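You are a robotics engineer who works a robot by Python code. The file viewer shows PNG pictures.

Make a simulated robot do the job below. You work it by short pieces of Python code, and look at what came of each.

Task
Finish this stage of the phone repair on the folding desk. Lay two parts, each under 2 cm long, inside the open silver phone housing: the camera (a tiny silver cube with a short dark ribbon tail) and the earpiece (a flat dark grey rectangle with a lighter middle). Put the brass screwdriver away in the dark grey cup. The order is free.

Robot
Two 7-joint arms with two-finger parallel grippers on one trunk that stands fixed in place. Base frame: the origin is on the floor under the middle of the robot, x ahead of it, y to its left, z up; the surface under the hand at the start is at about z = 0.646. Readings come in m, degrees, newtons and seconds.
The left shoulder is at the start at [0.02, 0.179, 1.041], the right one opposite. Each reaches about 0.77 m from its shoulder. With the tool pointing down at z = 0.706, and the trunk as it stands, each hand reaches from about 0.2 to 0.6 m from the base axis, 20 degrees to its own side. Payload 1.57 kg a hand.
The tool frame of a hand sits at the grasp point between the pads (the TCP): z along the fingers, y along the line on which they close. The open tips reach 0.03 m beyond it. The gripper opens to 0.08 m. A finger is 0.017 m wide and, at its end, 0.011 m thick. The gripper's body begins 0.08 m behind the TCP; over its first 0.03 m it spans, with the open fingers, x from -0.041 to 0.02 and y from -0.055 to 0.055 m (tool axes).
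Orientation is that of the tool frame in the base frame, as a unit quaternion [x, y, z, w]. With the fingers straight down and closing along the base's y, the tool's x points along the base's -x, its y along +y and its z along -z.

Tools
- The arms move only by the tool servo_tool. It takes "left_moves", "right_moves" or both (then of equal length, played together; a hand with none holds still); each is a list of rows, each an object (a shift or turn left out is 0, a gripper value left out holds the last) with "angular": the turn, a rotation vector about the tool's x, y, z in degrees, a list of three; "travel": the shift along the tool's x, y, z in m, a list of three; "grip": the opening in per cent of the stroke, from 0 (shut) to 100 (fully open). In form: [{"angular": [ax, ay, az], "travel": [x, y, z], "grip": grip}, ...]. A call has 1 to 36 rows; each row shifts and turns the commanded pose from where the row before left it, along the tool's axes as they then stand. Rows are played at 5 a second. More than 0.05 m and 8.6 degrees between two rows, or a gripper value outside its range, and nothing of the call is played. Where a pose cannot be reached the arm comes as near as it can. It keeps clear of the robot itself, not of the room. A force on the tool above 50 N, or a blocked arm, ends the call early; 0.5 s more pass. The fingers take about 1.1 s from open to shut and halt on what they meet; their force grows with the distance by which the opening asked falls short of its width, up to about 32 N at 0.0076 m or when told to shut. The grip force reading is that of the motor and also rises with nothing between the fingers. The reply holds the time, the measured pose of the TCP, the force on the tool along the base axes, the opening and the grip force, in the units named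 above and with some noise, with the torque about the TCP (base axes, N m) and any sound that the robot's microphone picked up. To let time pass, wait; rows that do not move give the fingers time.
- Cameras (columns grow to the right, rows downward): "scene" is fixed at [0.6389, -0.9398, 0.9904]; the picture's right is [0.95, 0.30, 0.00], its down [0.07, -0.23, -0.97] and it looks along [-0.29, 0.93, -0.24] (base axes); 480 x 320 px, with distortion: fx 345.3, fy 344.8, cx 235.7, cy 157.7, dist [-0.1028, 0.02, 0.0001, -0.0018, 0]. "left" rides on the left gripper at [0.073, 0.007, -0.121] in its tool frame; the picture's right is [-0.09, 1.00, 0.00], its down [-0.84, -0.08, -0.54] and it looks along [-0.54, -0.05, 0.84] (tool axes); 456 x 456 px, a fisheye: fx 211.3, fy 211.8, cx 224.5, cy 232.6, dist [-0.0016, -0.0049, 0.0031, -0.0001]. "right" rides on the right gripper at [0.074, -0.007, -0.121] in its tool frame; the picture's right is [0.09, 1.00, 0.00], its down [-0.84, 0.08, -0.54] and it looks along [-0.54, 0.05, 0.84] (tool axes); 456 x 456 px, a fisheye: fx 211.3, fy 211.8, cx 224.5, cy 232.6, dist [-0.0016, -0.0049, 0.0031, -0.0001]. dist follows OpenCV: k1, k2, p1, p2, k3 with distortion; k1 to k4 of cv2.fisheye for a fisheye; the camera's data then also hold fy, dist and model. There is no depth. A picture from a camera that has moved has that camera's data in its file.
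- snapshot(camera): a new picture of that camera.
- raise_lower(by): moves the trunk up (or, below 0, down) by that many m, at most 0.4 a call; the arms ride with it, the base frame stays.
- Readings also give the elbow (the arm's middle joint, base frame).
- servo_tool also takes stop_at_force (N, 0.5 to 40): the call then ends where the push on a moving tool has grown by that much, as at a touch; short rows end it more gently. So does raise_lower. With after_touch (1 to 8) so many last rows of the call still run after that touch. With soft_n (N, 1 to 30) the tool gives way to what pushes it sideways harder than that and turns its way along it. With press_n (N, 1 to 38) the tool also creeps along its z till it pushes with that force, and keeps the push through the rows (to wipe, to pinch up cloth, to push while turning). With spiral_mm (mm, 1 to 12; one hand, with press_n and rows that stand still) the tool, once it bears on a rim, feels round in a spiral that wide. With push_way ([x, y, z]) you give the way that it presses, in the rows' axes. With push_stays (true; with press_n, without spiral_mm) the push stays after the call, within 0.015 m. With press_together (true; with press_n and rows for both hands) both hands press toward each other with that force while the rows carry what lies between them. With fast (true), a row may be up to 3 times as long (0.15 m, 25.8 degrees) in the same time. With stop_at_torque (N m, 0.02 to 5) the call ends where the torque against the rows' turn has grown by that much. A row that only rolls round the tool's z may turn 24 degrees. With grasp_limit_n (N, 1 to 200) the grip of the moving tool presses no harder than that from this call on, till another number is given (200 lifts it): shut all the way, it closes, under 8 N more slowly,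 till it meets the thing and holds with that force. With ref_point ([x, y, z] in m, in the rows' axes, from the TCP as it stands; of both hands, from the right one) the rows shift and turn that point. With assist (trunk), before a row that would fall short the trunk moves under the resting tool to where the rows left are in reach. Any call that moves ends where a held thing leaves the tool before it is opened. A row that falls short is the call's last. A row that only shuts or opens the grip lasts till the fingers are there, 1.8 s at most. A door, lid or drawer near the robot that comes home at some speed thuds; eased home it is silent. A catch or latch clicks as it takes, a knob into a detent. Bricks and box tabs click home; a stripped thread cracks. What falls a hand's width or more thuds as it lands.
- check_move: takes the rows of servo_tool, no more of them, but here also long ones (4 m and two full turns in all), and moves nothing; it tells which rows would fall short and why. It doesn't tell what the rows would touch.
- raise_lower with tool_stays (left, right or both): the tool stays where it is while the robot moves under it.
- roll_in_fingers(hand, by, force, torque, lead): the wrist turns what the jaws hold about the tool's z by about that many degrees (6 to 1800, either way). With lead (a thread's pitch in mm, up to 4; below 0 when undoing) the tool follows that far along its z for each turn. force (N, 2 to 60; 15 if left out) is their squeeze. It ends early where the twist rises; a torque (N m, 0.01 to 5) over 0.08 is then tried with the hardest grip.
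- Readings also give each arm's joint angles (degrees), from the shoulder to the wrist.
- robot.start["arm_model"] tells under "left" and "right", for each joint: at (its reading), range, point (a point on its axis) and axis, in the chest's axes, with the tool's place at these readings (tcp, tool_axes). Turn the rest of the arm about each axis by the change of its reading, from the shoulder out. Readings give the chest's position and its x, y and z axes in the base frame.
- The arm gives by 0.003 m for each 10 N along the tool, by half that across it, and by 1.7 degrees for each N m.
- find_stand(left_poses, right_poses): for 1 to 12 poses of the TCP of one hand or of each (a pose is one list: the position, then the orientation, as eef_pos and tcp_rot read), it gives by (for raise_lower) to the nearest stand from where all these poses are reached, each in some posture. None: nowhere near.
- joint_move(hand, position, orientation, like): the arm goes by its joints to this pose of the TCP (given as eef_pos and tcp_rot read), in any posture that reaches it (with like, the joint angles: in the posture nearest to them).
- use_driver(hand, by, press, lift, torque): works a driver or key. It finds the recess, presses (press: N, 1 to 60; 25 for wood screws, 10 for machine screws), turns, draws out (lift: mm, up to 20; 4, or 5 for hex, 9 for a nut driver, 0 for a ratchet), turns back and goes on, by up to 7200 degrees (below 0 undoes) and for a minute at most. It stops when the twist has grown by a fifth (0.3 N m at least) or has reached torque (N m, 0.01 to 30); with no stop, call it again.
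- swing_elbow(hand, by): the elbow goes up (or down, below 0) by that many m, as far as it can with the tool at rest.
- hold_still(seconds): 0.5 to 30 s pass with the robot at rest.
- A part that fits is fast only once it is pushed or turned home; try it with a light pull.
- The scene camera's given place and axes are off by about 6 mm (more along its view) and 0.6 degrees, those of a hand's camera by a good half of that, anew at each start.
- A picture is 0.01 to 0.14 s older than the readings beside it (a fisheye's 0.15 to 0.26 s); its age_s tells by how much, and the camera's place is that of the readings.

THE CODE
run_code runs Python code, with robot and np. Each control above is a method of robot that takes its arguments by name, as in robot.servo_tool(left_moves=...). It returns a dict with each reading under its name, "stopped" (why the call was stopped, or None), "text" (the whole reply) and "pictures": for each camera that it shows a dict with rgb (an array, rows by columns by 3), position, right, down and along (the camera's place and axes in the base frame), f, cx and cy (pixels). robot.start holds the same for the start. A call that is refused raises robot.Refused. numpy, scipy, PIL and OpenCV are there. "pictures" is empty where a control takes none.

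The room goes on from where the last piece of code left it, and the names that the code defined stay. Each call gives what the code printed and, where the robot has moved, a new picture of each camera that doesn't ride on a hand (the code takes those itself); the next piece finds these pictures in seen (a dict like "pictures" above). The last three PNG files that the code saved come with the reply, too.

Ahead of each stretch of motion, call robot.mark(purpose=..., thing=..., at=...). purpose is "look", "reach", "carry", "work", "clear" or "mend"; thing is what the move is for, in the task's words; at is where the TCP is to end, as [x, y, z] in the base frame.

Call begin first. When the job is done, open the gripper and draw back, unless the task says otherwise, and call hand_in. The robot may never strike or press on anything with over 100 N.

Request:
begin()

```text
The code runs in /workdir/runs/start0.
t: 0.0
left_eef_pos: [0.3378, -0.0378, 0.9686]
left_tcp_rot: [-0.001, 1.0, 0.0, 0.0]
left_contact_force: [0.1, -0.2, 0.7]
left_torque: [-0.02, 0.0, -0.04]
left_opening: 0.0798
left_grip_force: 0.0
left_joint angles: [91.8, 9.9, -64.6, 98.6, 96.0, -115.2, 90.5]
left_elbow: [0.311, 0.2029, 1.0623]
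right_eef_pos: [0.3452, -0.4209, 0.9637]
right_tcp_rot: [0.0, 1.0, 0.0, 0.0]
right_contact_force: [-0.1, 0.4, 0.5]
right_torque: [0.03, -0.04, -0.03]
right_opening: 0.08
right_grip_force: 0.0
right_joint angles: [95.3, 78.4, -69.9, 93.1, 92.6, -115.2, 15.5]
right_elbow: [0.1058, -0.4568, 1.0615]
trunk travel left (down, up): [-0.094, 0.476]
chest position: [0.0002, -0.0002, 1.0416]
chest axes: [[1.0, 0.0, 0.0], [0.0, 1.0, 0.0], [0.0, 0.0, 1.0]]
at 0 s; pictures: scene
```

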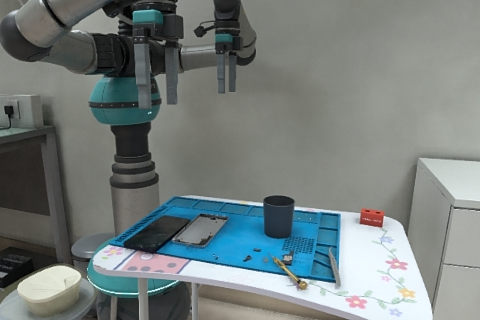

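```python
from PIL import Image
import cv2
print(robot.start.keys())
P={}
for c in ['scene','left','right']:
    r=robot.snapshot(camera=c)
    p=r['pictures'][c]; P[c]=p
    print(c,{k:v for k,v in p.items() if k!='rgb'})
Image.fromarray(P['scene']['rgb'][170:320,80:440]).resize((1440,600),Image.LANCZOS).save('s.png')
Image.fromarray(P['left']['rgb']).resize((912,912),Image.LANCZOS).save('l.png')
Image.fromarray(P['right']['rgb']).resize((912,912),Image.LANCZOS).save('r.png')
print(robot.start['arm_model'])
```

```text
dict_keys(['stopped', 'text', 't', 'left_eef_pos', 'left_tcp_rot', 'left_contact_force', 'left_torque', 'left_opening', 'left_grip_force', 'left_joint angles', 'left_elbow', 'right_eef_pos', 'right_tcp_rot', 'right_contact_force', 'right_torque', 'right_opening', 'right_grip_force', 'right_joint angles', 'right_elbow', 'trunk travel left (down, up)', 'chest position', 'chest axes', 'pictures', 'arm_model'])
scene {'position': array([ 0.6389, -0.9398,  0.9904]), 'right': array([0.9547, 0.2977, 0.    ]), 'down': array([ 0.0709, -0.2273, -0.9712]), 'along': array([-0.2891,  0.9272, -0.2381]), 'f': 345.3, 'cx': 235.7, 'cy': 157.7, 'fy': 344.8, 'dist': array([-1.028e-01,  2.000e-02,  1.000e-04, -1.800e-03,  0.000e+00]), 'model': 'radial', 'age_s': 0.027}
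left {'position': array([ 0.265 , -0.0303,  1.0918]), 'right': array([0.0915, 0.9958, 0.0019]), 'down': array([ 0.8375, -0.0779,  0.5409]), 'along': array([ 0.5387, -0.0479, -0.8411]), 'f': 211.3, 'cx': 224.5, 'cy': 232.6, 'fy': 211.8, 'dist': array([-0.0016, -0.0049,  0.0031, -0.0001]), 'model': 'fisheye', 'age_s': 0.199}
right {'position': array([ 0.2705, -0.4288,  1.085 ]), 'right': array([-9.340e-02,  9.956e-01, -4.000e-04]), 'down': array([0.8375, 0.0788, 0.5408]), 'along': array([ 0.5384,  0.0502, -0.8411]), 'f': 211.3, 'cx': 224.5, 'cy': 232.6, 'fy': 211.8, 'dist': array([-0.0016, -0.0049,  0.0031, -0.0001]), 'model': 'fisheye', 'age_s': 0.246}
{'left': {'at': [91.78, 9.87, -64.57, 98.56, 96.04, -115.17, 90.5], 'range': [[-66.0, 170.0], [-23.0, 147.0], [-147.0, 147.0], [2.0, 144.0], [-164.0, 164.0], [-115.0, 115.0], [-172.0, 172.0]], 'point': [[0.02, 0.1132, 0.0], [0.02, 0.1792, 0.0], [0.106, 0.1942, 0.0027], [0.3108, 0.204, 0.0212], [0.3383, 0.1271, 0.0604], [0.3371, -0.0383, 0.138], [0.3371, -0.0383, 0.083]], 'axis': [[0.0, -1.0, 0.0], [-0.031, 0.0, 0.9995], [-0.9847, -0.1715, -0.0305], [0.1016, -0.4231, -0.9004], [0.0067, 0.9053, -0.4247], [-1.0, 0.0077, 0.0005], [0.0005, -0.0006, 1.0]], 'slides': [False, False, False, False, False, False, False], 'tcp': [0.337, -0.0382, -0.072], 'tool_axes': [[-1.0, -0.001, 0.0005], [-0.001, 1.0, 0.0006], [-0.0005, 0.0006, -1.0]]}, 'right': {'at': [95.29, 78.36, -69.94, 93.15, 92.63, -115.16, 15.52], 'range': [[-66.0, 170.0], [-23.0, 147.0], [-147.0, 147.0], [2.0, 144.0], [-164.0, 164.0], [-115.0, 115.0], [-172.0, 172.0]], 'point': [[0.02, -0.1132, 0.0], [0.02, -0.1792, 0.0], [0.0375, -0.2648, 0.0016], [0.1035, -0.4591, 0.0175], [0.1856, -0.4656, 0.0552], [0.345, -0.4211, 0.1328], [0.345, -0.4212, 0.0778]], 'axis': [[0.0, -1.0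, 0.0], [0.0922, 0.0, -0.9957], [0.2009, -0.9794, 0.0186], [-0.4211, -0.0692, 0.9043], [0.8721, 0.243, 0.4247], [0.2682, -0.9634, 0.0004], [-0.0004, -0.0005, -1.0]], 'slides': [False, False, False, False, False, False, False], 'tcp': [0.3449, -0.4213, -0.0772], 'tool_axes': [[-1.0, -0.0007, 0.0004], [-0.0007, 1.0, -0.0005], [-0.0004, -0.0005, -1.0]]}}
at 0 s; pictures: s.png, l.png, r.png
```

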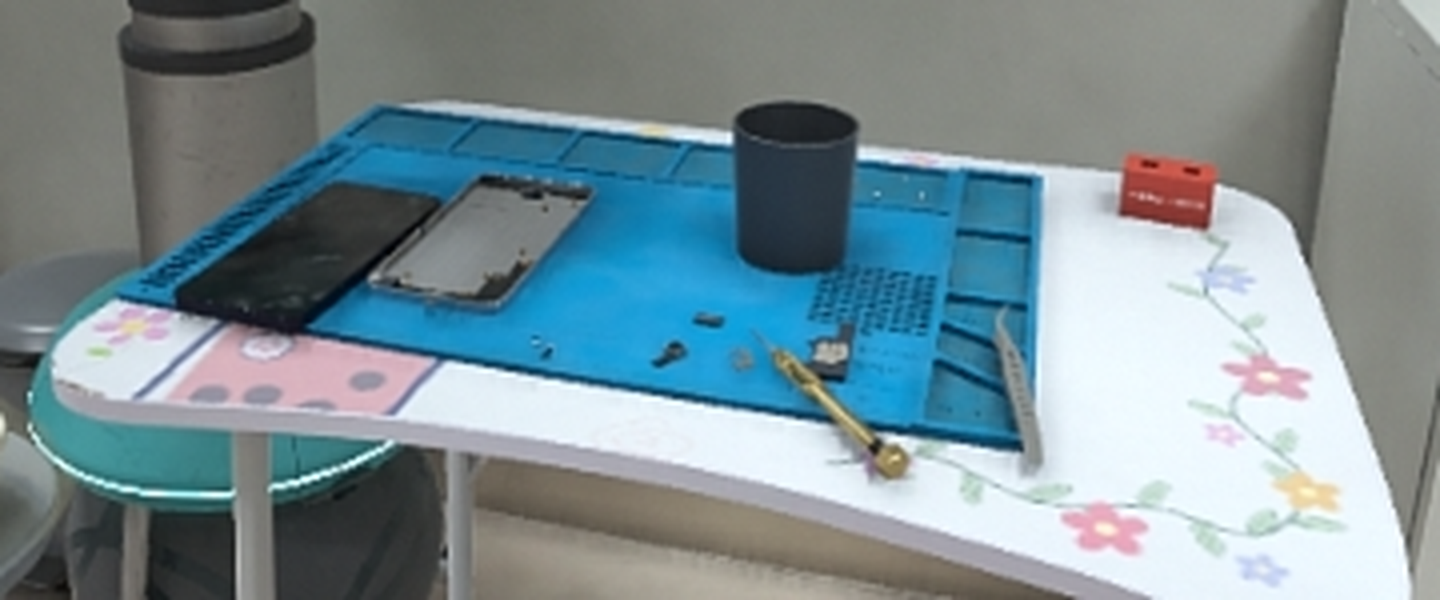

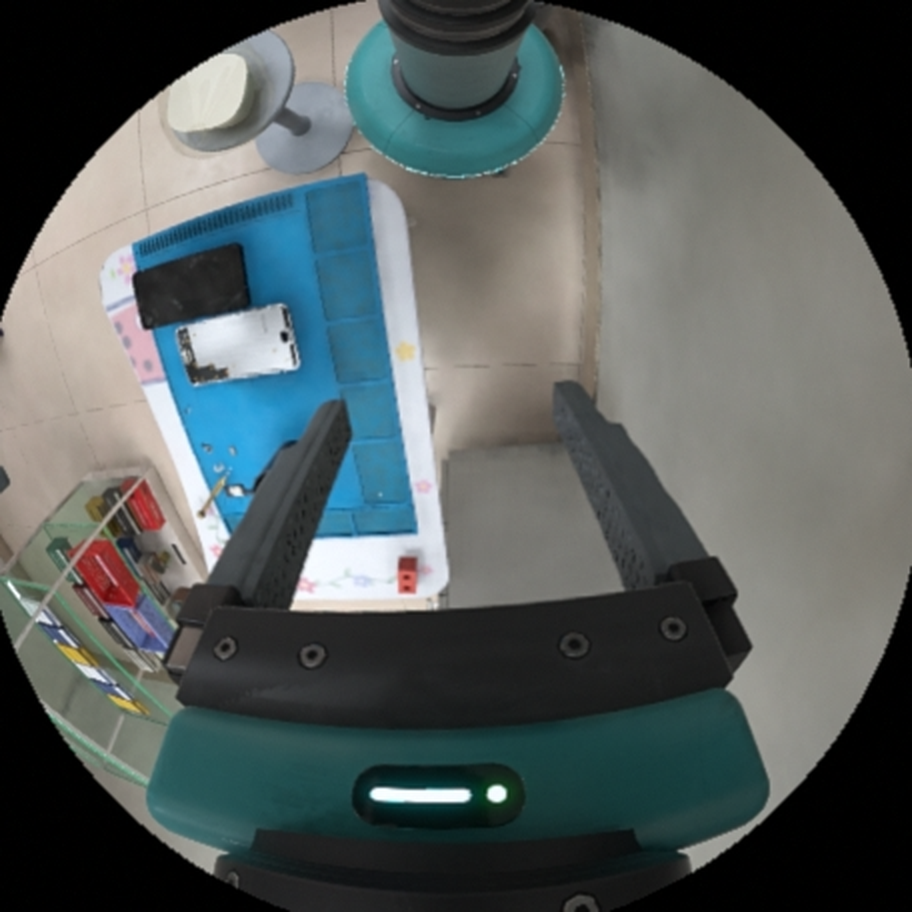

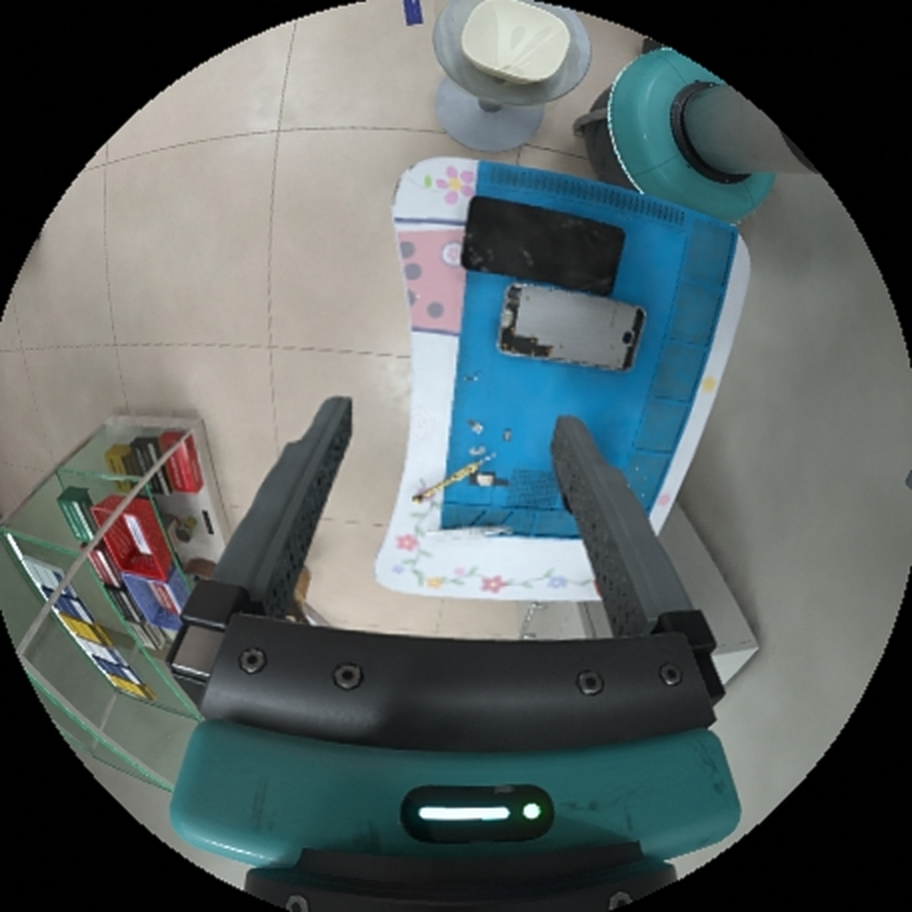

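```python
from scipy.spatial.transform import Rotation as Rot
def Kmat(p): return np.array([[p['f'],0,p['cx']],[0,p['fy'],p['cy']],[0,0,1.]])
def Rm(p): return np.array([p['right'],p['down'],p['along']],float)
def ray(p,u,v):
    pt=np.array([[[u,v]]],float)
    if p['model']=='fisheye': n=cv2.fisheye.undistortPoints(pt,Kmat(p),np.array(p['dist'],float))[0,0]
    else: n=cv2.undistortPoints(pt,Kmat(p),np.array(p['dist'],float))[0,0]
    d=Rm(p).T@np.array([n[0],n[1],1]); return d/np.linalg.norm(d)
def onz(p,u,v,z):
    d=ray(p,u,v); o=np.array(p['position']); return o+d*(z-o[2])/d[2]
def proj(p,X):
    X=np.asarray(X,float).reshape(-1,3)
    C=(X-np.array(p['position']))@Rm(p).T
    k=p['dist']
    if p['model']=='fisheye':
        r=np.hypot(C[:,0],C[:,1]); th=np.arctan2(r,C[:,2])
        td=th*(1+k[0]*th**2+k[1]*th**4+k[2]*th**6+k[3]*th**8)
        s=td/np.maximum(r,1e-12); x=C[:,0]*s;y=C[:,1]*s
    else:
        a=C[:,0]/C[:,2];b=C[:,1]/C[:,2];r2=a*a+b*b
        f=1+k[0]*r2+k[1]*r2**2+k[4]*r2**3
        x=a*f+2*k[2]*a*b+k[3]*(r2+2*a*a); y=b*f+k[2]*(r2+2*b*b)+2*k[3]*a*b
    return np.stack([p['f']*x+p['cx'],p['fy']*y+p['cy']],1)
def tri(obs):
    A=np.zeros((3,3));b=np.zeros(3)
    for p,u,v in obs:
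        d=ray(p,u,v);M=np.eye(3)-np.outer(d,d);A+=M;b+=M@np.array(p['position'])
    X=np.linalg.solve(A,b)
    return X,[np.round(proj(p,X)[0]-[u,v],1) for p,u,v in obs]
def snap(c,n=6):
    ims=[]
    for i in range(n):
        p=robot.snapshot(camera=c)['pictures'][c]; ims.append(p['rgb'].astype(float))
    p=dict(p); p['rgb']=np.clip(np.mean(ims,0),0,255).round().astype(np.uint8); return p
def ortho(p,x0,x1,y0,y1,z,res=0.0005,grid=0.02,name=None):
    # picture: right=+y, down=+x
    xs=np.arange(x0,x1,res);ys=np.arange(y0,y1,res)
    Y,X=np.meshgrid(ys,xs)
    uv=proj(p,np.stack([X.ravel(),Y.ravel(),np.full(X.size,z)],1)).astype(np.float32)
    im=cv2.remap(p['rgb'],uv[:,0].reshape(X.shape),uv[:,1].reshape(X.shape),cv2.INTER_CUBIC)
    im=np.ascontiguousarray(im)
    if grid:
        for x in np.arange(np.ceil(x0/grid)*grid,x1,grid):
            r=int(round((x-x0)/res)); cv2.line(im,(0,r),(8,r),(255,0,0),1); cv2.putText(im,'%.3f'%x,(10,r+4),0,0.4,(255,0,0),1)
            for y in np.arange(np.ceil(y0/grid)*grid,y1,grid):
                c=int(round((y-y0)/res)); cv2.circle(im,(c,r),1,(255,0,0),-1)
        for y in np.arange(np.ceil(y0/grid)*grid,y1,grid):
            c=int(round((y-y0)/res)); cv2.line(im,(c,0),(c,8),(255,0,0),1); cv2.putText(im,'%.3f'%y if grid<0.01 else '%.2f'%y,(c-18,20),0,0.35,(255,0,0),1)
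    if name: Image.fromarray(im).save(name)
    return im
def crop(p,u0,u1,v0,v1,s,name):
    im=cv2.resize(p['rgb'][v0:v1,u0:u1],None,fx=s,fy=s,interpolation=cv2.INTER_CUBIC)
    Image.fromarray(im).save(name); return im
for c in ['scene','left','right']: P[c]=snap(c,8)
P0=dict(P)
print(robot.snapshot(camera='scene')['t'])
for c in P: ortho(P[c],0.2,0.72,-0.52,-0.05,0.648,res=0.0005,name='o_%s.png'%c)
```

```text
Traceback (most recent call last):
  File "code2", line 57, in <module>
    print(robot.snapshot(camera='scene')['t'])
          ~~~~~~~~~~~~~~~~~~~~~~~~~~~~~~^^^^^
KeyError: 't'
at 0 s; pictures: none, as the robot has not moved
```

```python
for c in P: ortho(P[c],0.2,0.72,-0.52,-0.05,0.648,res=0.0005,name='o_%s.png'%c)
```

```text
at 0 s; pictures: o_scene.png, o_left.png, o_right.png
```

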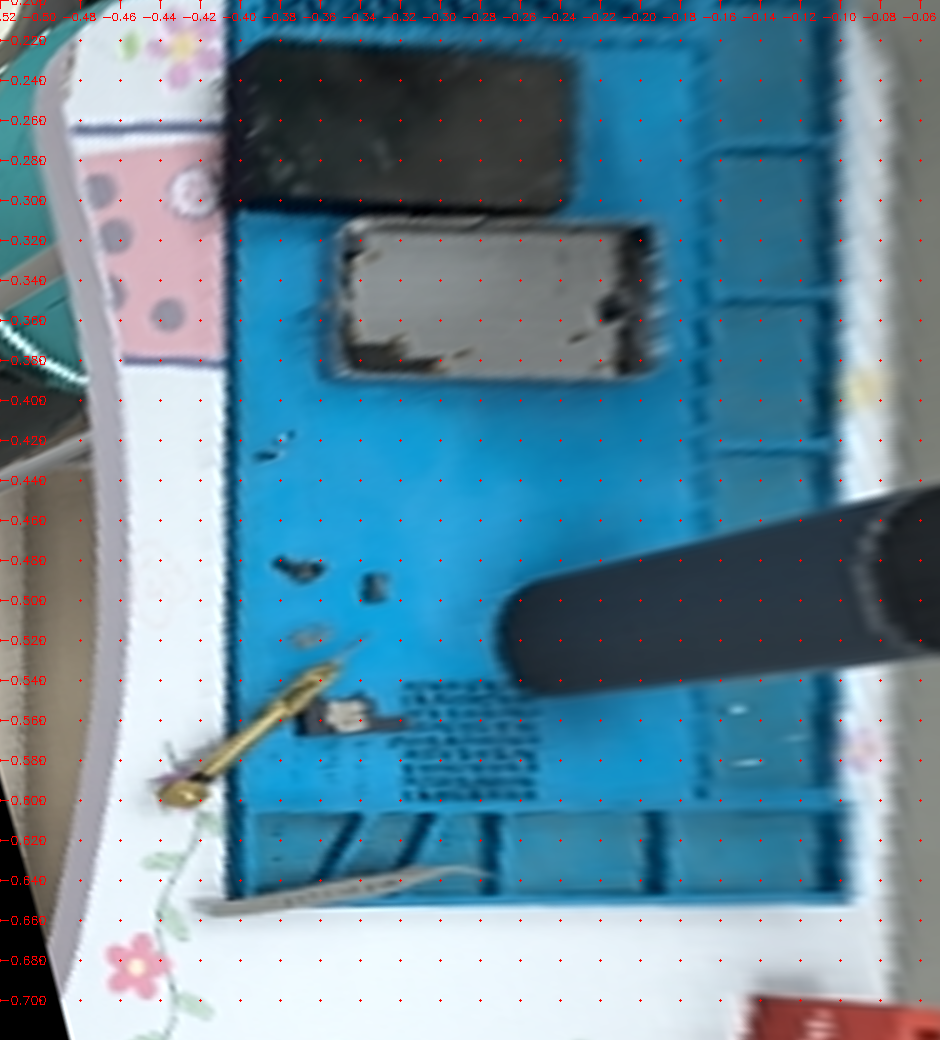

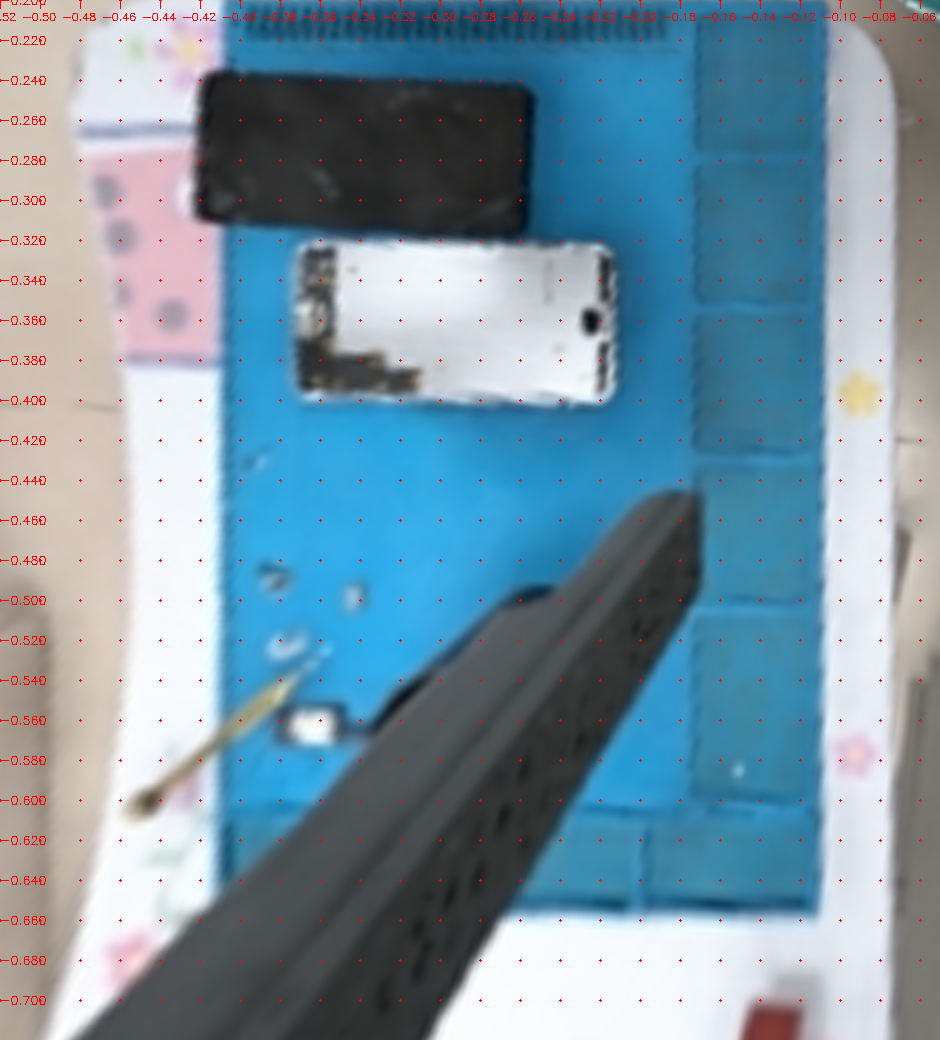

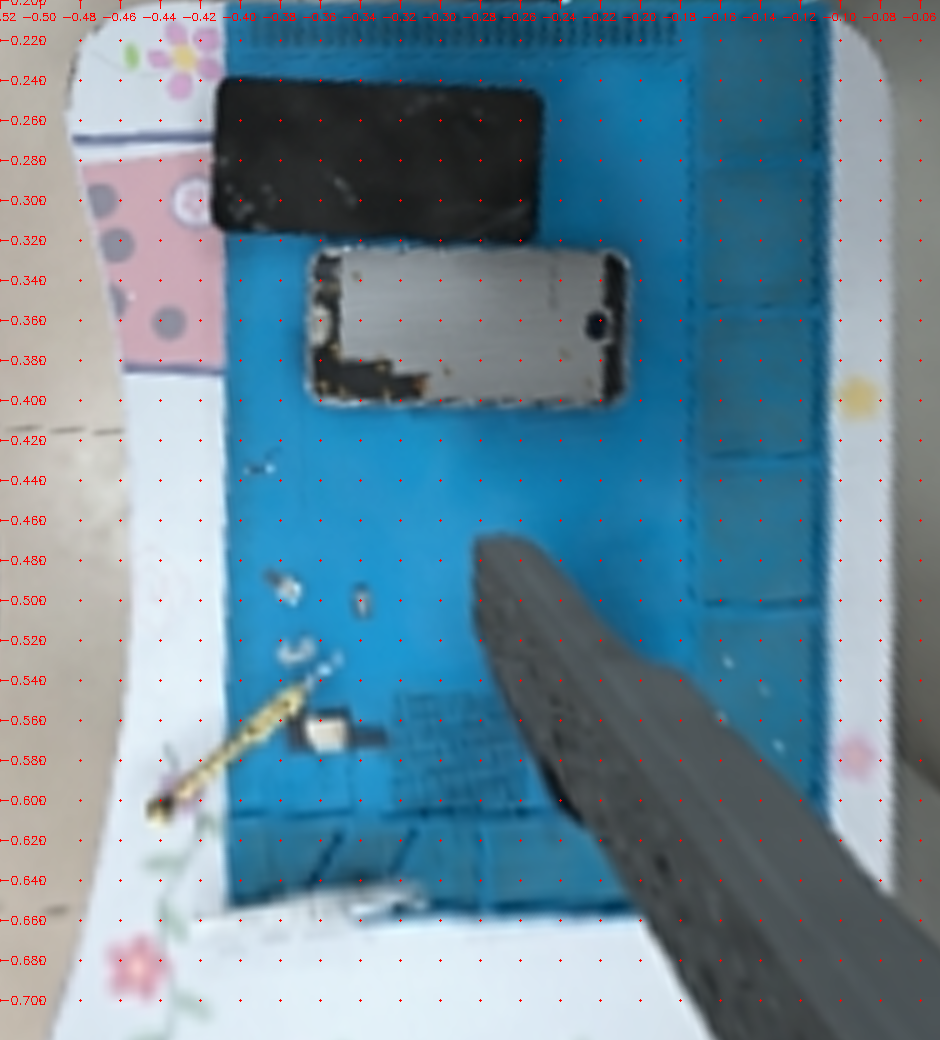

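```python
crop(P['scene'],230,330,185,295,10,'s.png')
crop(P['right'],195,275,195,275,12,'r.png')
crop(P['scene'],160,240,205,255,14,'s2.png')
def frm(c,x,y,z=0.648):
    u,v=proj(P0[c],[x,y,z])[0]; return (P0[c],u,v)
def o2(c,col,row): return frm(c,0.2+row*0.0005,-0.52+col*0.0005)
for n,pts in dict(flower=[(137,967),(135,960),(139,966)],yel=[(855,390),(857,395),(857,398)],dot=[(167,314),(173,315),(169,323)],ear=[(375,587),(354,597),(361,601)],cam=[(308,570),(274,578),(289,590)],spk=[(347,715),(312,726),(326,733)],cap=[(182,794),(143,803),(160,808)],hole=[(610,310),(591,321),(596,325)]).items():
    print(n,tri([o2(c,*q) for c,q in zip(['scene','left','right'],pts)]))
def Rdown(yaw,lean=0):
    # yaw about base z; lean>0 tips the fingers toward the yawed +x
    return Rot.from_euler('z',yaw,degrees=True)*Rot.from_euler('y',-lean,degrees=True)*Rot.from_quat([0,1,0,0])
def pose(p,R): return [float(a) for a in list(p)+list(R.as_quat())]
for n,ps in dict(ear=pose([0.5,-0.339,0.68],Rdown(0)),cam=pose([0.493,-0.375,0.68],Rdown(45)),house=pose([0.36,-0.285,0.685],Rdown(0)),sd0=pose([0.578,-0.408,0.68],Rdown(-49,0)),sd10=pose([0.575,-0.405,0.68],Rdown(-49,10)),sd15=pose([0.573,-0.403,0.68],Rdown(-49,15)),sd20=pose([0.571,-0.40,0.68],Rdown(-49,20)),sd15b=pose([0.573,-0.403,0.68],Rdown(131,-15))).items():
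    print(n,robot.find_stand(right_poses=[ps])['text'])
```

```text
flower (array([ 0.68217369, -0.45171225,  0.64804227]), [array([-0.9, -0.1]), array([0.4, 0.5]), array([-0.4, -0.2])])
yel (array([ 0.39703838, -0.09220072,  0.64858651]), [array([ 0.8, -0.2]), array([-0.4, -0.1]), array([ 0.1, -0.7])])
dot (array([ 0.35867922, -0.43549957,  0.6475391 ]), [array([1.1, 0.1]), array([-0.3,  0.5]), array([ 0.1, -1.3])])
ear (array([ 0.49643617, -0.34041834,  0.65278652]), [array([ 0.5, -0.1]), array([-0.2,  0.2]), array([ 0.1, -0.6])])
cam (array([ 0.48808498, -0.37730511,  0.65540254]), [array([ 0. , -0.3]), array([0.3, 0.9]), array([-0.2, -1.2])])
spk (array([ 0.55944937, -0.35870924,  0.65549386]), [array([ 0.2, -0.2]), array([0.1, 0.4]), array([-0.1, -0.7])])
cap (array([ 0.59712475, -0.44057122,  0.65586471]), [array([-0.5, -0.1]), array([0.3, 0.4]), array([-0.3, -0.3])])
hole (array([ 0.35993349, -0.22366039,  0.65209284]), [array([0.6, 0.1]), array([-0.3,  0.2]), array([ 0.3, -0.7])])
ear by: 0.0
cam by: 0.0
house by: 0.0
sd0 by: None
sd10 by: None
sd15 by: None
sd20 by: None
sd15b by: None
at 0 s; pictures: scene, s.png, r.png, s2.png
```

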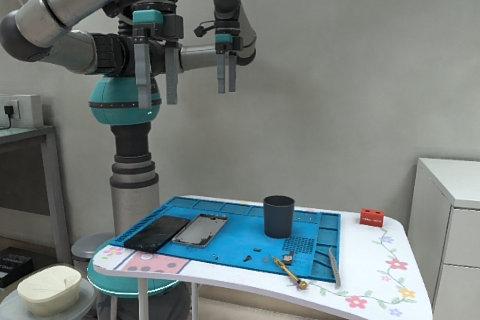

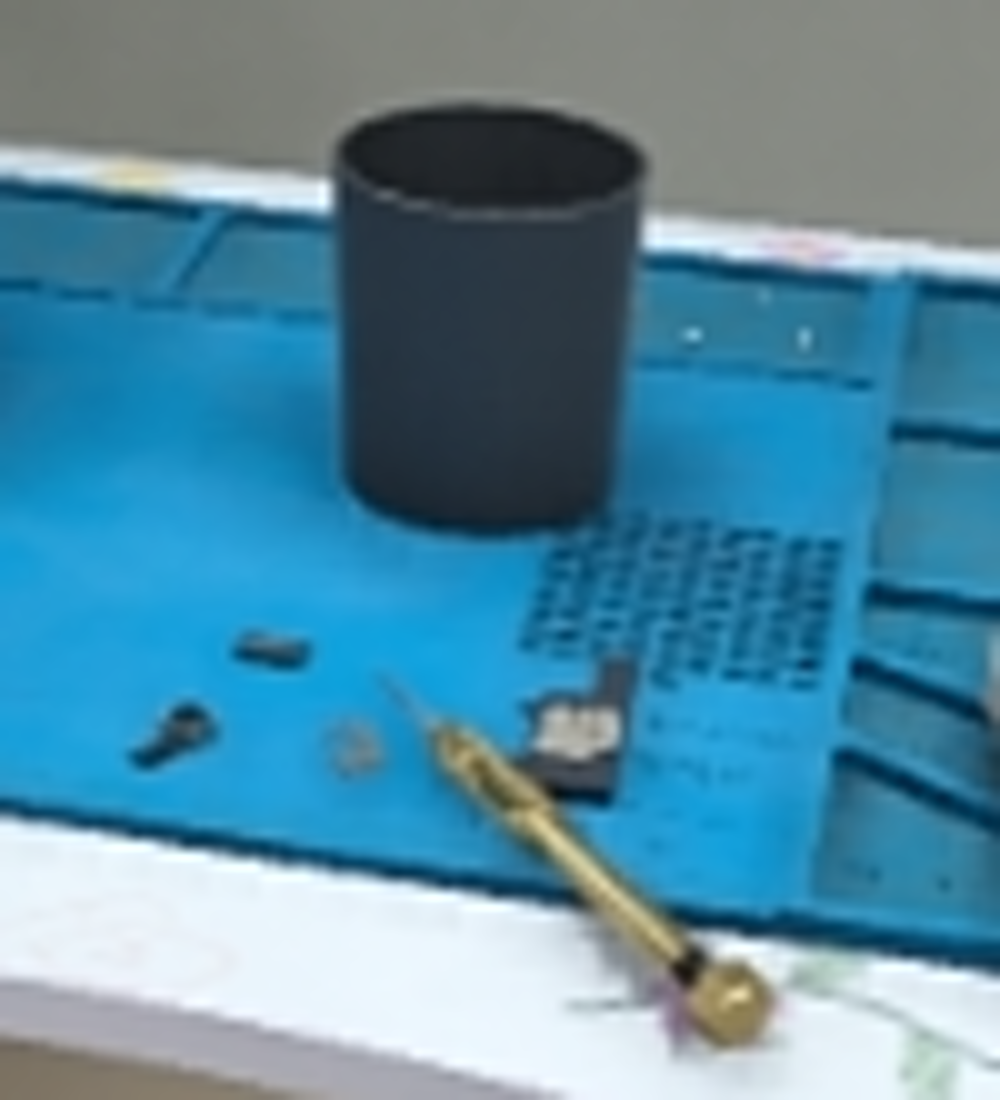

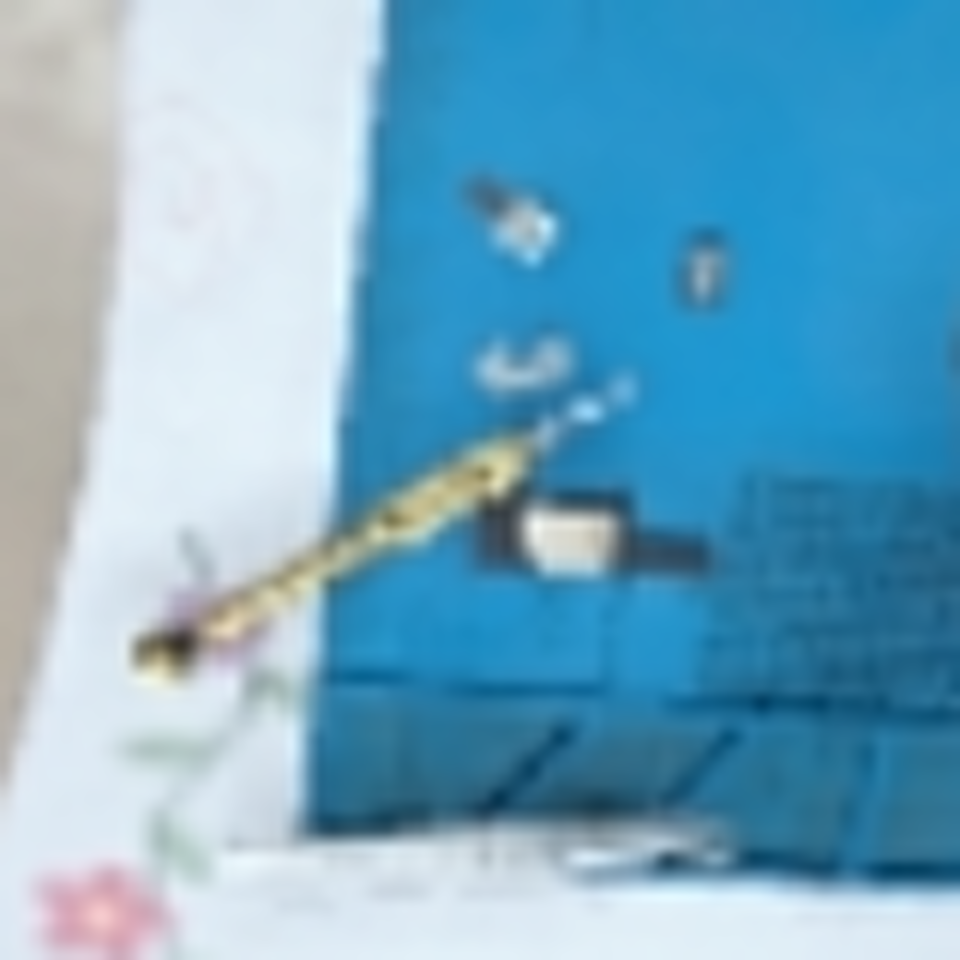

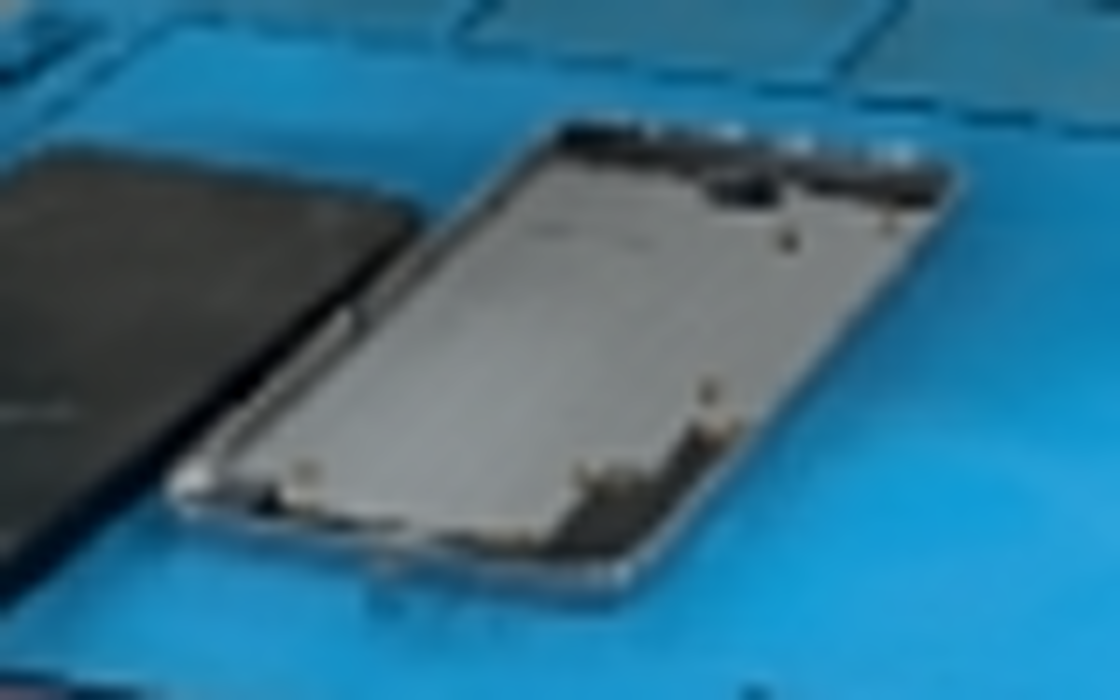

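```python
from scipy.optimize import least_squares
AM=robot.start['arm_model']['right']
q0=np.array(AM['at']);PT=np.array(AM['point']);AX=np.array(AM['axis']);AX/=np.linalg.norm(AX,axis=1)[:,None];RG=np.array(AM['range'])
def fk(q,cz=1.0416,pts=False):
    R=np.eye(3);t=np.zeros(3);J=[]
    for i in range(7):
        J.append(R@PT[i]+t+[0,0,cz])
        Ri=Rot.from_rotvec(AX[i]*np.radians(q[i]-q0[i])).as_matrix()
        t=R@(PT[i]-Ri@PT[i])+t;R=R@Ri
    p=R@np.array(AM['tcp'])+t+[0,0,cz];Rt=R@np.array(AM['tool_axes']).T
    return (p,Rt,np.array(J)) if pts else (p,Rt)
for q4 in [2,10,20,30,40,50,60]:
    q=q0.copy();q[3]=q4;_,_,J=fk(q,pts=True);print(q4,np.linalg.norm(J[5]-J[1]))
def ik(p,R,qi,cz=1.0416):
    Rt=R.as_matrix()
    def f(q):
        a,B=fk(q,cz);return np.r_[(a-p)*1000,np.degrees(Rot.from_matrix(B@Rt.T).as_rotvec())*2,(q-qi)*0.005]
    s=least_squares(f,np.clip(qi,RG[:,0]+.01,RG[:,1]-.01),bounds=(RG[:,0],RG[:,1]));return s.x,np.linalg.norm(s.fun[:6])
for lean in [0,10,15,20,25,30,35,40]:
    R=Rdown(-49,lean);tip=np.array([0.57,-0.407,0.65]);p=tip-0.03*R.as_matrix()[:,2]
    w=p-0.21*R.as_matrix()[:,2]
    print(lean,[round(np.linalg.norm(w-[0.02,-0.179,cz]),3) for cz in (1.0416,0.95)],robot.find_stand(right_poses=[pose(p,R)])['text'],robot.find_stand(right_poses=[pose(p,Rdown(131,-lean))])['text'],np.round(ik(p,R,q0,0.95)[0]),round(ik(p,R,q0,0.95)[1],1))
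# cup
S=P0['scene']
def sc(a,b): return (230+a/10-0.45,185+b/10-0.45)
print(onz(S,*sc(480,532),0.650))
for z in [0.72,0.725,0.73]:
    print(z,[np.round(onz(S,*sc(*q),z),3) for q in [(335,158),(648,168),(492,103),(490,216)]])
```

```text
2 0.5609615377260214
10 0.5628589365743623
20 0.5613807355327948
30 0.5556368898969283
40 0.5456713280459337
50 0.5315602875258043
60 0.5134117712827068
0 [np.float64(0.614), np.float64(0.598)] by: None by: None [ 82.  28. -73.  12.  75. -78.  32.] 17.2
10 [np.float64(0.58), np.float64(0.562)] by: None by: None [ 82.  29. -81.  18.  77. -77.  39.] 0.0
15 [np.float64(0.564), np.float64(0.545)] by: None by: None [ 79.  39. -80.  41.  70. -76.  53.] 0.0
20 [np.float64(0.549), np.float64(0.528)] by: None by: None [ 77.  43. -79.  52.  64. -75.  60.] 0.0
25 [np.float64(0.536), np.float64(0.513)] by: None by: None [ 75.  46. -78.  60.  57. -74.  67.] 0.0
30 [np.float64(0.524), np.float64(0.499)] by: 0.0 by: 0.0 [ 72.  47. -78.  67.  51. -74.  73.] 0.0
35 [np.float64(0.515), np.float64(0.487)] by: 0.0 by: 0.0 [ 70.  49. -78.  72.  44. -74.  78.] 0.0
40 [np.float64(0.507), np.float64(0.477)] by: 0.0 by: 0.0 [ 68.  49. -78.  76.  37. -74.  83.] 0.0
[ 0.52489935 -0.27370912  0.65      ]
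0.72 [array([ 0.485, -0.244,  0.72 ]), array([ 0.551, -0.23 ,  0.72 ]), array([ 0.511, -0.199,  0.72 ]), array([ 0.524, -0.268,  0.72 ])]
0.725 [array([ 0.488, -0.257,  0.725]), array([ 0.553, -0.243,  0.725]), array([ 0.514, -0.213,  0.725]), array([ 0.526, -0.28 ,  0.725])]
0.73 [array([ 0.49, -0.27,  0.73]), array([ 0.555, -0.256,  0.73 ]), array([ 0.516, -0.226,  0.73 ]), array([ 0.528, -0.293,  0.73 ])]
at 0 s; pictures: scene
```

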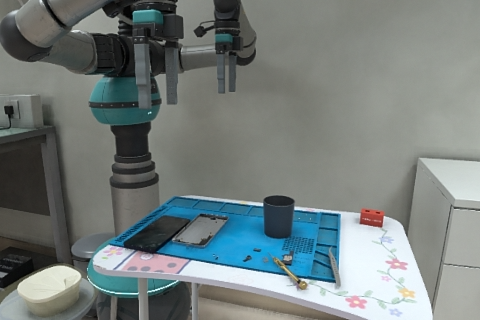

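```python
for tipxy in [(0.57,-0.407),(0.578,-0.417)]:
  for lean in [12,15,17,20,23]:
    R=Rdown(131,-lean);tip=np.array([*tipxy,0.65]);p=tip-0.03*R.as_matrix()[:,2]
    w=p-0.21*R.as_matrix()[:,2]
    qi=q0.copy();qi[6]=-120
    q,e=ik(p,R,qi,0.952)
    print(tipxy,lean,round(np.linalg.norm(w-[0.02,-0.179,0.952]),3),robot.find_stand(right_poses=[pose(p+[0,0,0.09],R)])['text'],np.round(q),round(e,1))
qg=q
for psi in [-30,-15,0,15,30]:
  for beta in [5,15]:
    R=Rdown(180+psi,-(90-beta));tip=np.array([0.518,-0.243,0.735]);p=tip-0.02*R.as_matrix()[:,2]
    q,e=ik(p,R,qg,0.952);J=fk(q,0.952,True)[2]
    print(psi,beta,robot.find_stand(right_poses=[pose(p+[0,0,0.09],R)])['text'],np.round(q),round(e,1),np.round(J[3],3),np.round(J[5],3))
```

```text
(0.57, -0.407) 12 0.555 by: None [  80.   35.  -82.   31.   75.  -76. -134.] 0.0
(0.57, -0.407) 15 0.545 by: None [  79.   39.  -82.   41.   72.  -75. -127.] 0.0
(0.57, -0.407) 17 0.538 by: None [  79.   41.  -82.   46.   70.  -75. -124.] 0.0
(0.57, -0.407) 20 0.529 by: 0.0 [  78.   43.  -83.   52.   66.  -74. -119.] 0.0
(0.57, -0.407) 23 0.52 by: 0.0 [  77.   45.  -83.   57.   63.  -73. -115.] 0.0
(0.578, -0.417) 12 0.566 by: None [  82.   26.  -82.   12.   77.  -73. -144.] 1.6
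(0.578, -0.417) 15 0.556 by: None [  80.   34.  -83.   30.   73.  -73. -134.] 0.0
(0.578, -0.417) 17 0.549 by: None [  80.   37.  -83.   37.   71.  -73. -129.] 0.0
(0.578, -0.417) 20 0.539 by: None [  79.   40.  -83.   45.   67.  -72. -123.] 0.0
(0.578, -0.417) 23 0.53 by: 0.0 [  78.   43.  -83.   51.   64.  -71. -118.] 0.0
-30 5 by: 0.0 [  65.   44. -100.  112.  -19. -101.  -71.] 0.0 [ 0.224 -0.363  0.851] [ 0.32  -0.128  0.755]
-30 15 by: 0.0 [ 67.  47. -95. 116.  -7. -98. -75.] 0.0 [ 0.221 -0.372  0.862] [ 0.326 -0.132  0.794]
-15 5 by: 0.0 [ 59.  56. -95. 117. -29. -81. -72.] 0.0 [ 0.177 -0.405  0.854] [ 0.297 -0.184  0.755]
-15 15 by: 0.0 [ 60.  58. -89. 121. -13. -78. -80.] 0.0 [ 0.174 -0.412  0.865] [ 0.303 -0.186  0.794]
0 5 by: 0.0 [ 54.  66. -90. 118. -38. -58. -67.] 0.0 [ 0.135 -0.435  0.868] [ 0.289 -0.243  0.755]
0 15 by: 0.0 [ 55.  68. -83. 121. -18. -54. -82.] 0.0 [ 0.13  -0.44   0.878] [ 0.296 -0.243  0.794]
15 5 by: 0.0 [ 53.  73. -89. 112. -56. -36. -50.] 0.0 [ 0.111 -0.449  0.885] [ 0.297 -0.302  0.755]
15 15 by: 0.0 [ 39.  74. -65. 116. -21. -26. -84.] 0.0 [ 0.096 -0.452  0.879] [ 0.303 -0.301  0.794]
30 5 by: 0.0 [  29.   72.  -56.  101.   60.   16. -172.] 0.0 [ 0.088 -0.449  0.861] [ 0.32  -0.358  0.755]
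30 15 by: 0.0 [  35.   75.  -57.  105.   41.    2. -149.] 0.0 [ 0.089 -0.454  0.88 ] [ 0.326 -0.354  0.794]
at 0 s; pictures: scene
```

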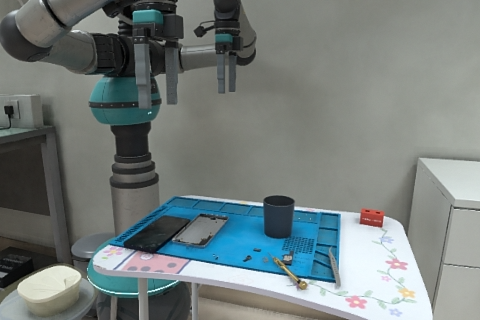

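```python
from scipy.interpolate import PchipInterpolator, CubicSpline
from scipy.spatial.transform import Slerp
ST={'r':robot.start}
def cur(): r=ST['r'];return np.array(r['right_eef_pos'],float),Rot.from_quat(r['right_tcp_rot'])
def show(r):
    ST['r']=r
    print({k:r[k] for k in r if k.startswith('right') or k in('stopped','t','chest position')})
    ex=[l for l in r['text'].split('\n') if not l.startswith(('left','right','chest','t:','trunk'))]
    if ex: print(ex)
def rows_from(poses,grips=None,start=None):
    p,R=start or cur();rows=[]
    for i,(p2,R2) in enumerate(poses):
        row={'travel':[float(a) for a in R.inv().apply(np.array(p2)-p)],'angular':[float(a) for a in np.degrees((R.inv()*R2).as_rotvec())]}
        if grips is not None and grips[i] is not None: row['grip']=float(grips[i])
        rows.append(row);p,R=np.array(p2),R2
    return rows
def bez(ctrl,s):
    c=[np.array(a,float) for a in ctrl]
    while len(c)>1: c=[a*(1-s)+b*s for a,b in zip(c[:-1],c[1:])]
    return c[0]
def ease(t): return 0.35*t+0.65*(3*t*t-2*t**3)
def path(ctrl,R1,n,rs=(0,1),start=None):
    p,R=start or cur();sl=Slerp([0,1],Rot.concatenate([R,R1]));out=[]
    for i in range(1,n+1):
        t=i/n;out.append((bez([p]+list(ctrl),ease(t)),sl(min(1,ease(np.clip((t-rs[0])/(rs[1]-rs[0]),0,1))))))
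    return out
def go(poses,grip=None,**kw):
    g=None if grip is None else (grip if isinstance(grip,list) else [grip]*len(poses))
    r=robot.servo_tool(right_moves=rows_from(poses,g),**kw);show(r);return r
tgt=[0.496,-0.340,0.725]
robot.mark(purpose='reach',thing='earpiece',at=tgt)
show(robot.raise_lower(by=-0.09))
P1=snap('right');L1=snap('left')
ps=path([[0.47,-0.355,0.82],tgt],Rdown(0),11)
print(robot.check_move(right_moves=rows_from(ps))['text'])
go(ps,grip=28)
P2=snap('right')
Image.fromarray(P2['rgb']).resize((912,912),Image.LANCZOS).save('r.png')
ortho(P2,0.45,0.62,-0.46,-0.29,0.652,res=0.0002,grid=0.01,name='o.png')
```

```text
{'stopped': None, 't': 1.6, 'right_eef_pos': [0.3446, -0.4202, 0.8745], 'right_tcp_rot': [-0.001, 1.0, 0.0, 0.0], 'right_contact_force': [-0.5, 0.0, -0.6], 'right_torque': [-0.01, 0.02, -0.01], 'right_opening': 0.08, 'right_grip_force': 0.0, 'right_joint angles': [92.7, 78.3, -67.1, 93.4, 92.2, -115.5, 15.6], 'right_elbow': [0.1035, -0.461, 0.9673], 'chest position': [0.0006, 0.0005, 0.9538]}
every row is in reach
{'stopped': None, 't': 4.3, 'right_eef_pos': [0.4956, -0.3413, 0.7244], 'right_tcp_rot': [0.0, 1.0, 0.0, -0.001], 'right_contact_force': [-1.3, 0.6, 0.4], 'right_torque': [-0.02, 0.01, -0.02], 'right_opening': 0.0225, 'right_grip_force': 0.1, 'right_joint angles': [80.6, 49.2, -76.5, 65.0, 81.8, -93.2, 14.8], 'right_elbow': [0.2299, -0.3818, 0.9239], "right joints allow a turn about the tool's z of": [160.0, -180.0], 'chest position': [-0.0001, 0.0002, 0.9506]}
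at 4 s; pictures: scene, r.png, o.png
```

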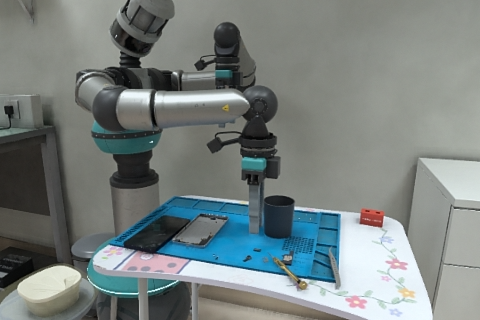

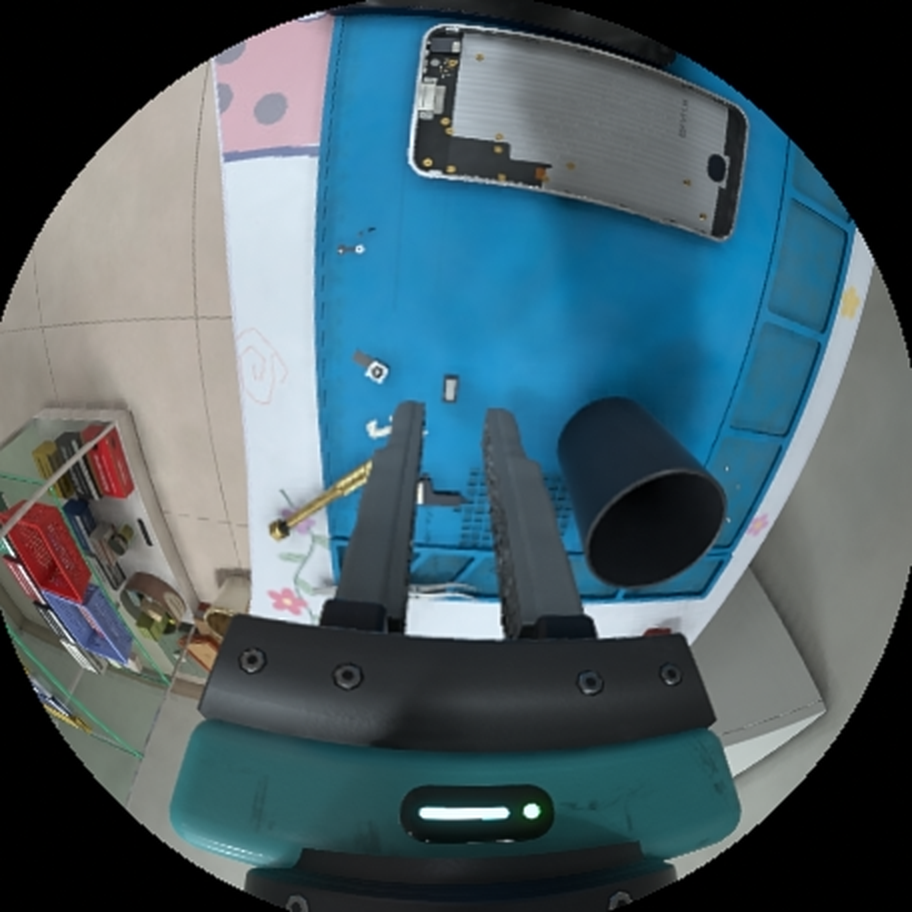

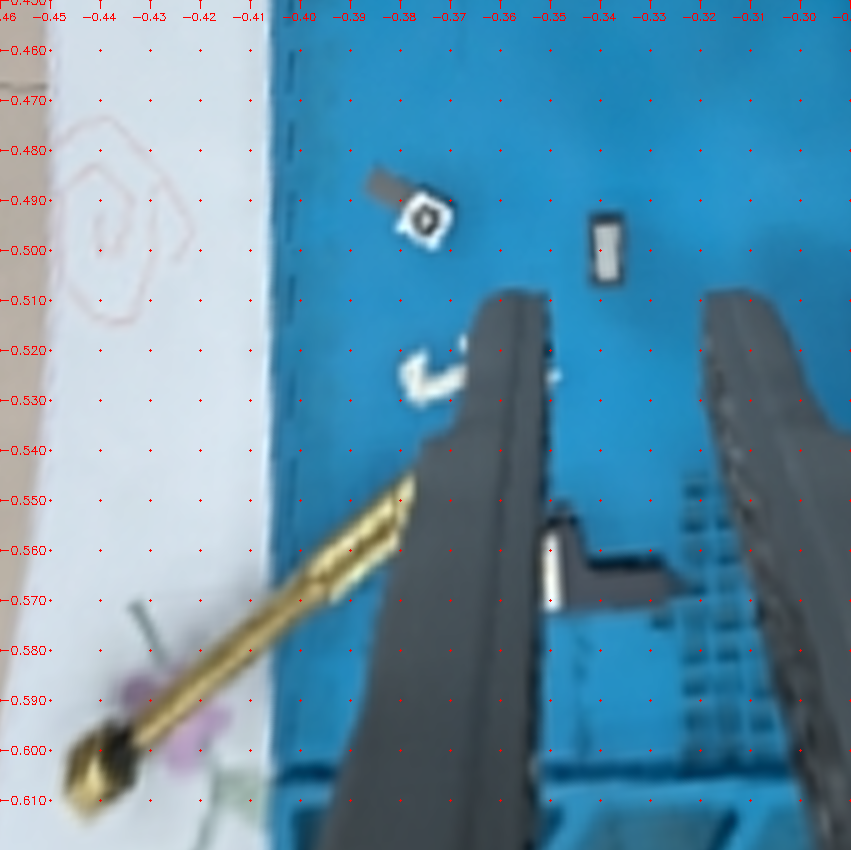

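```python
S2=snap('scene',8);L2=snap('left')
p,R=cur()
im=cv2.resize(P2['rgb'][165:235,165:275],None,fx=10,fy=10,interpolation=cv2.INTER_CUBIC)
for sx in (-0.0085,0,0.0085):
  for sy in (-0.01125,0.01125,-0.02225,0.02225):
    u,v=proj(P2,p+R.apply([sx,sy,0.03]))[0];cv2.circle(im,(int((u-165+.5)*10),int((v-165+.5)*10)),3,(255,0,0),-1)
Image.fromarray(im).save('r.png')
im=cv2.resize(S2['rgb'][205:275,225:295],None,fx=14,fy=14,interpolation=cv2.INTER_CUBIC)
for sx in (-0.0085,0.0085):
  for sy in (-0.01125,0.01125,-0.02225,0.02225):
    u,v=proj(S2,p+R.apply([sx,sy,0.03]))[0];cv2.circle(im,(int((u-225+.5)*14),int((v-205+.5)*14)),3,(255,0,0),-1)
Image.fromarray(im).save('s.png')
Image.fromarray(P1['rgb'][60:320,170:430]).resize((1040,1040),Image.LANCZOS).save('p1.png')
```

```text
at 4 s; pictures: r.png, s.png, p1.png
```

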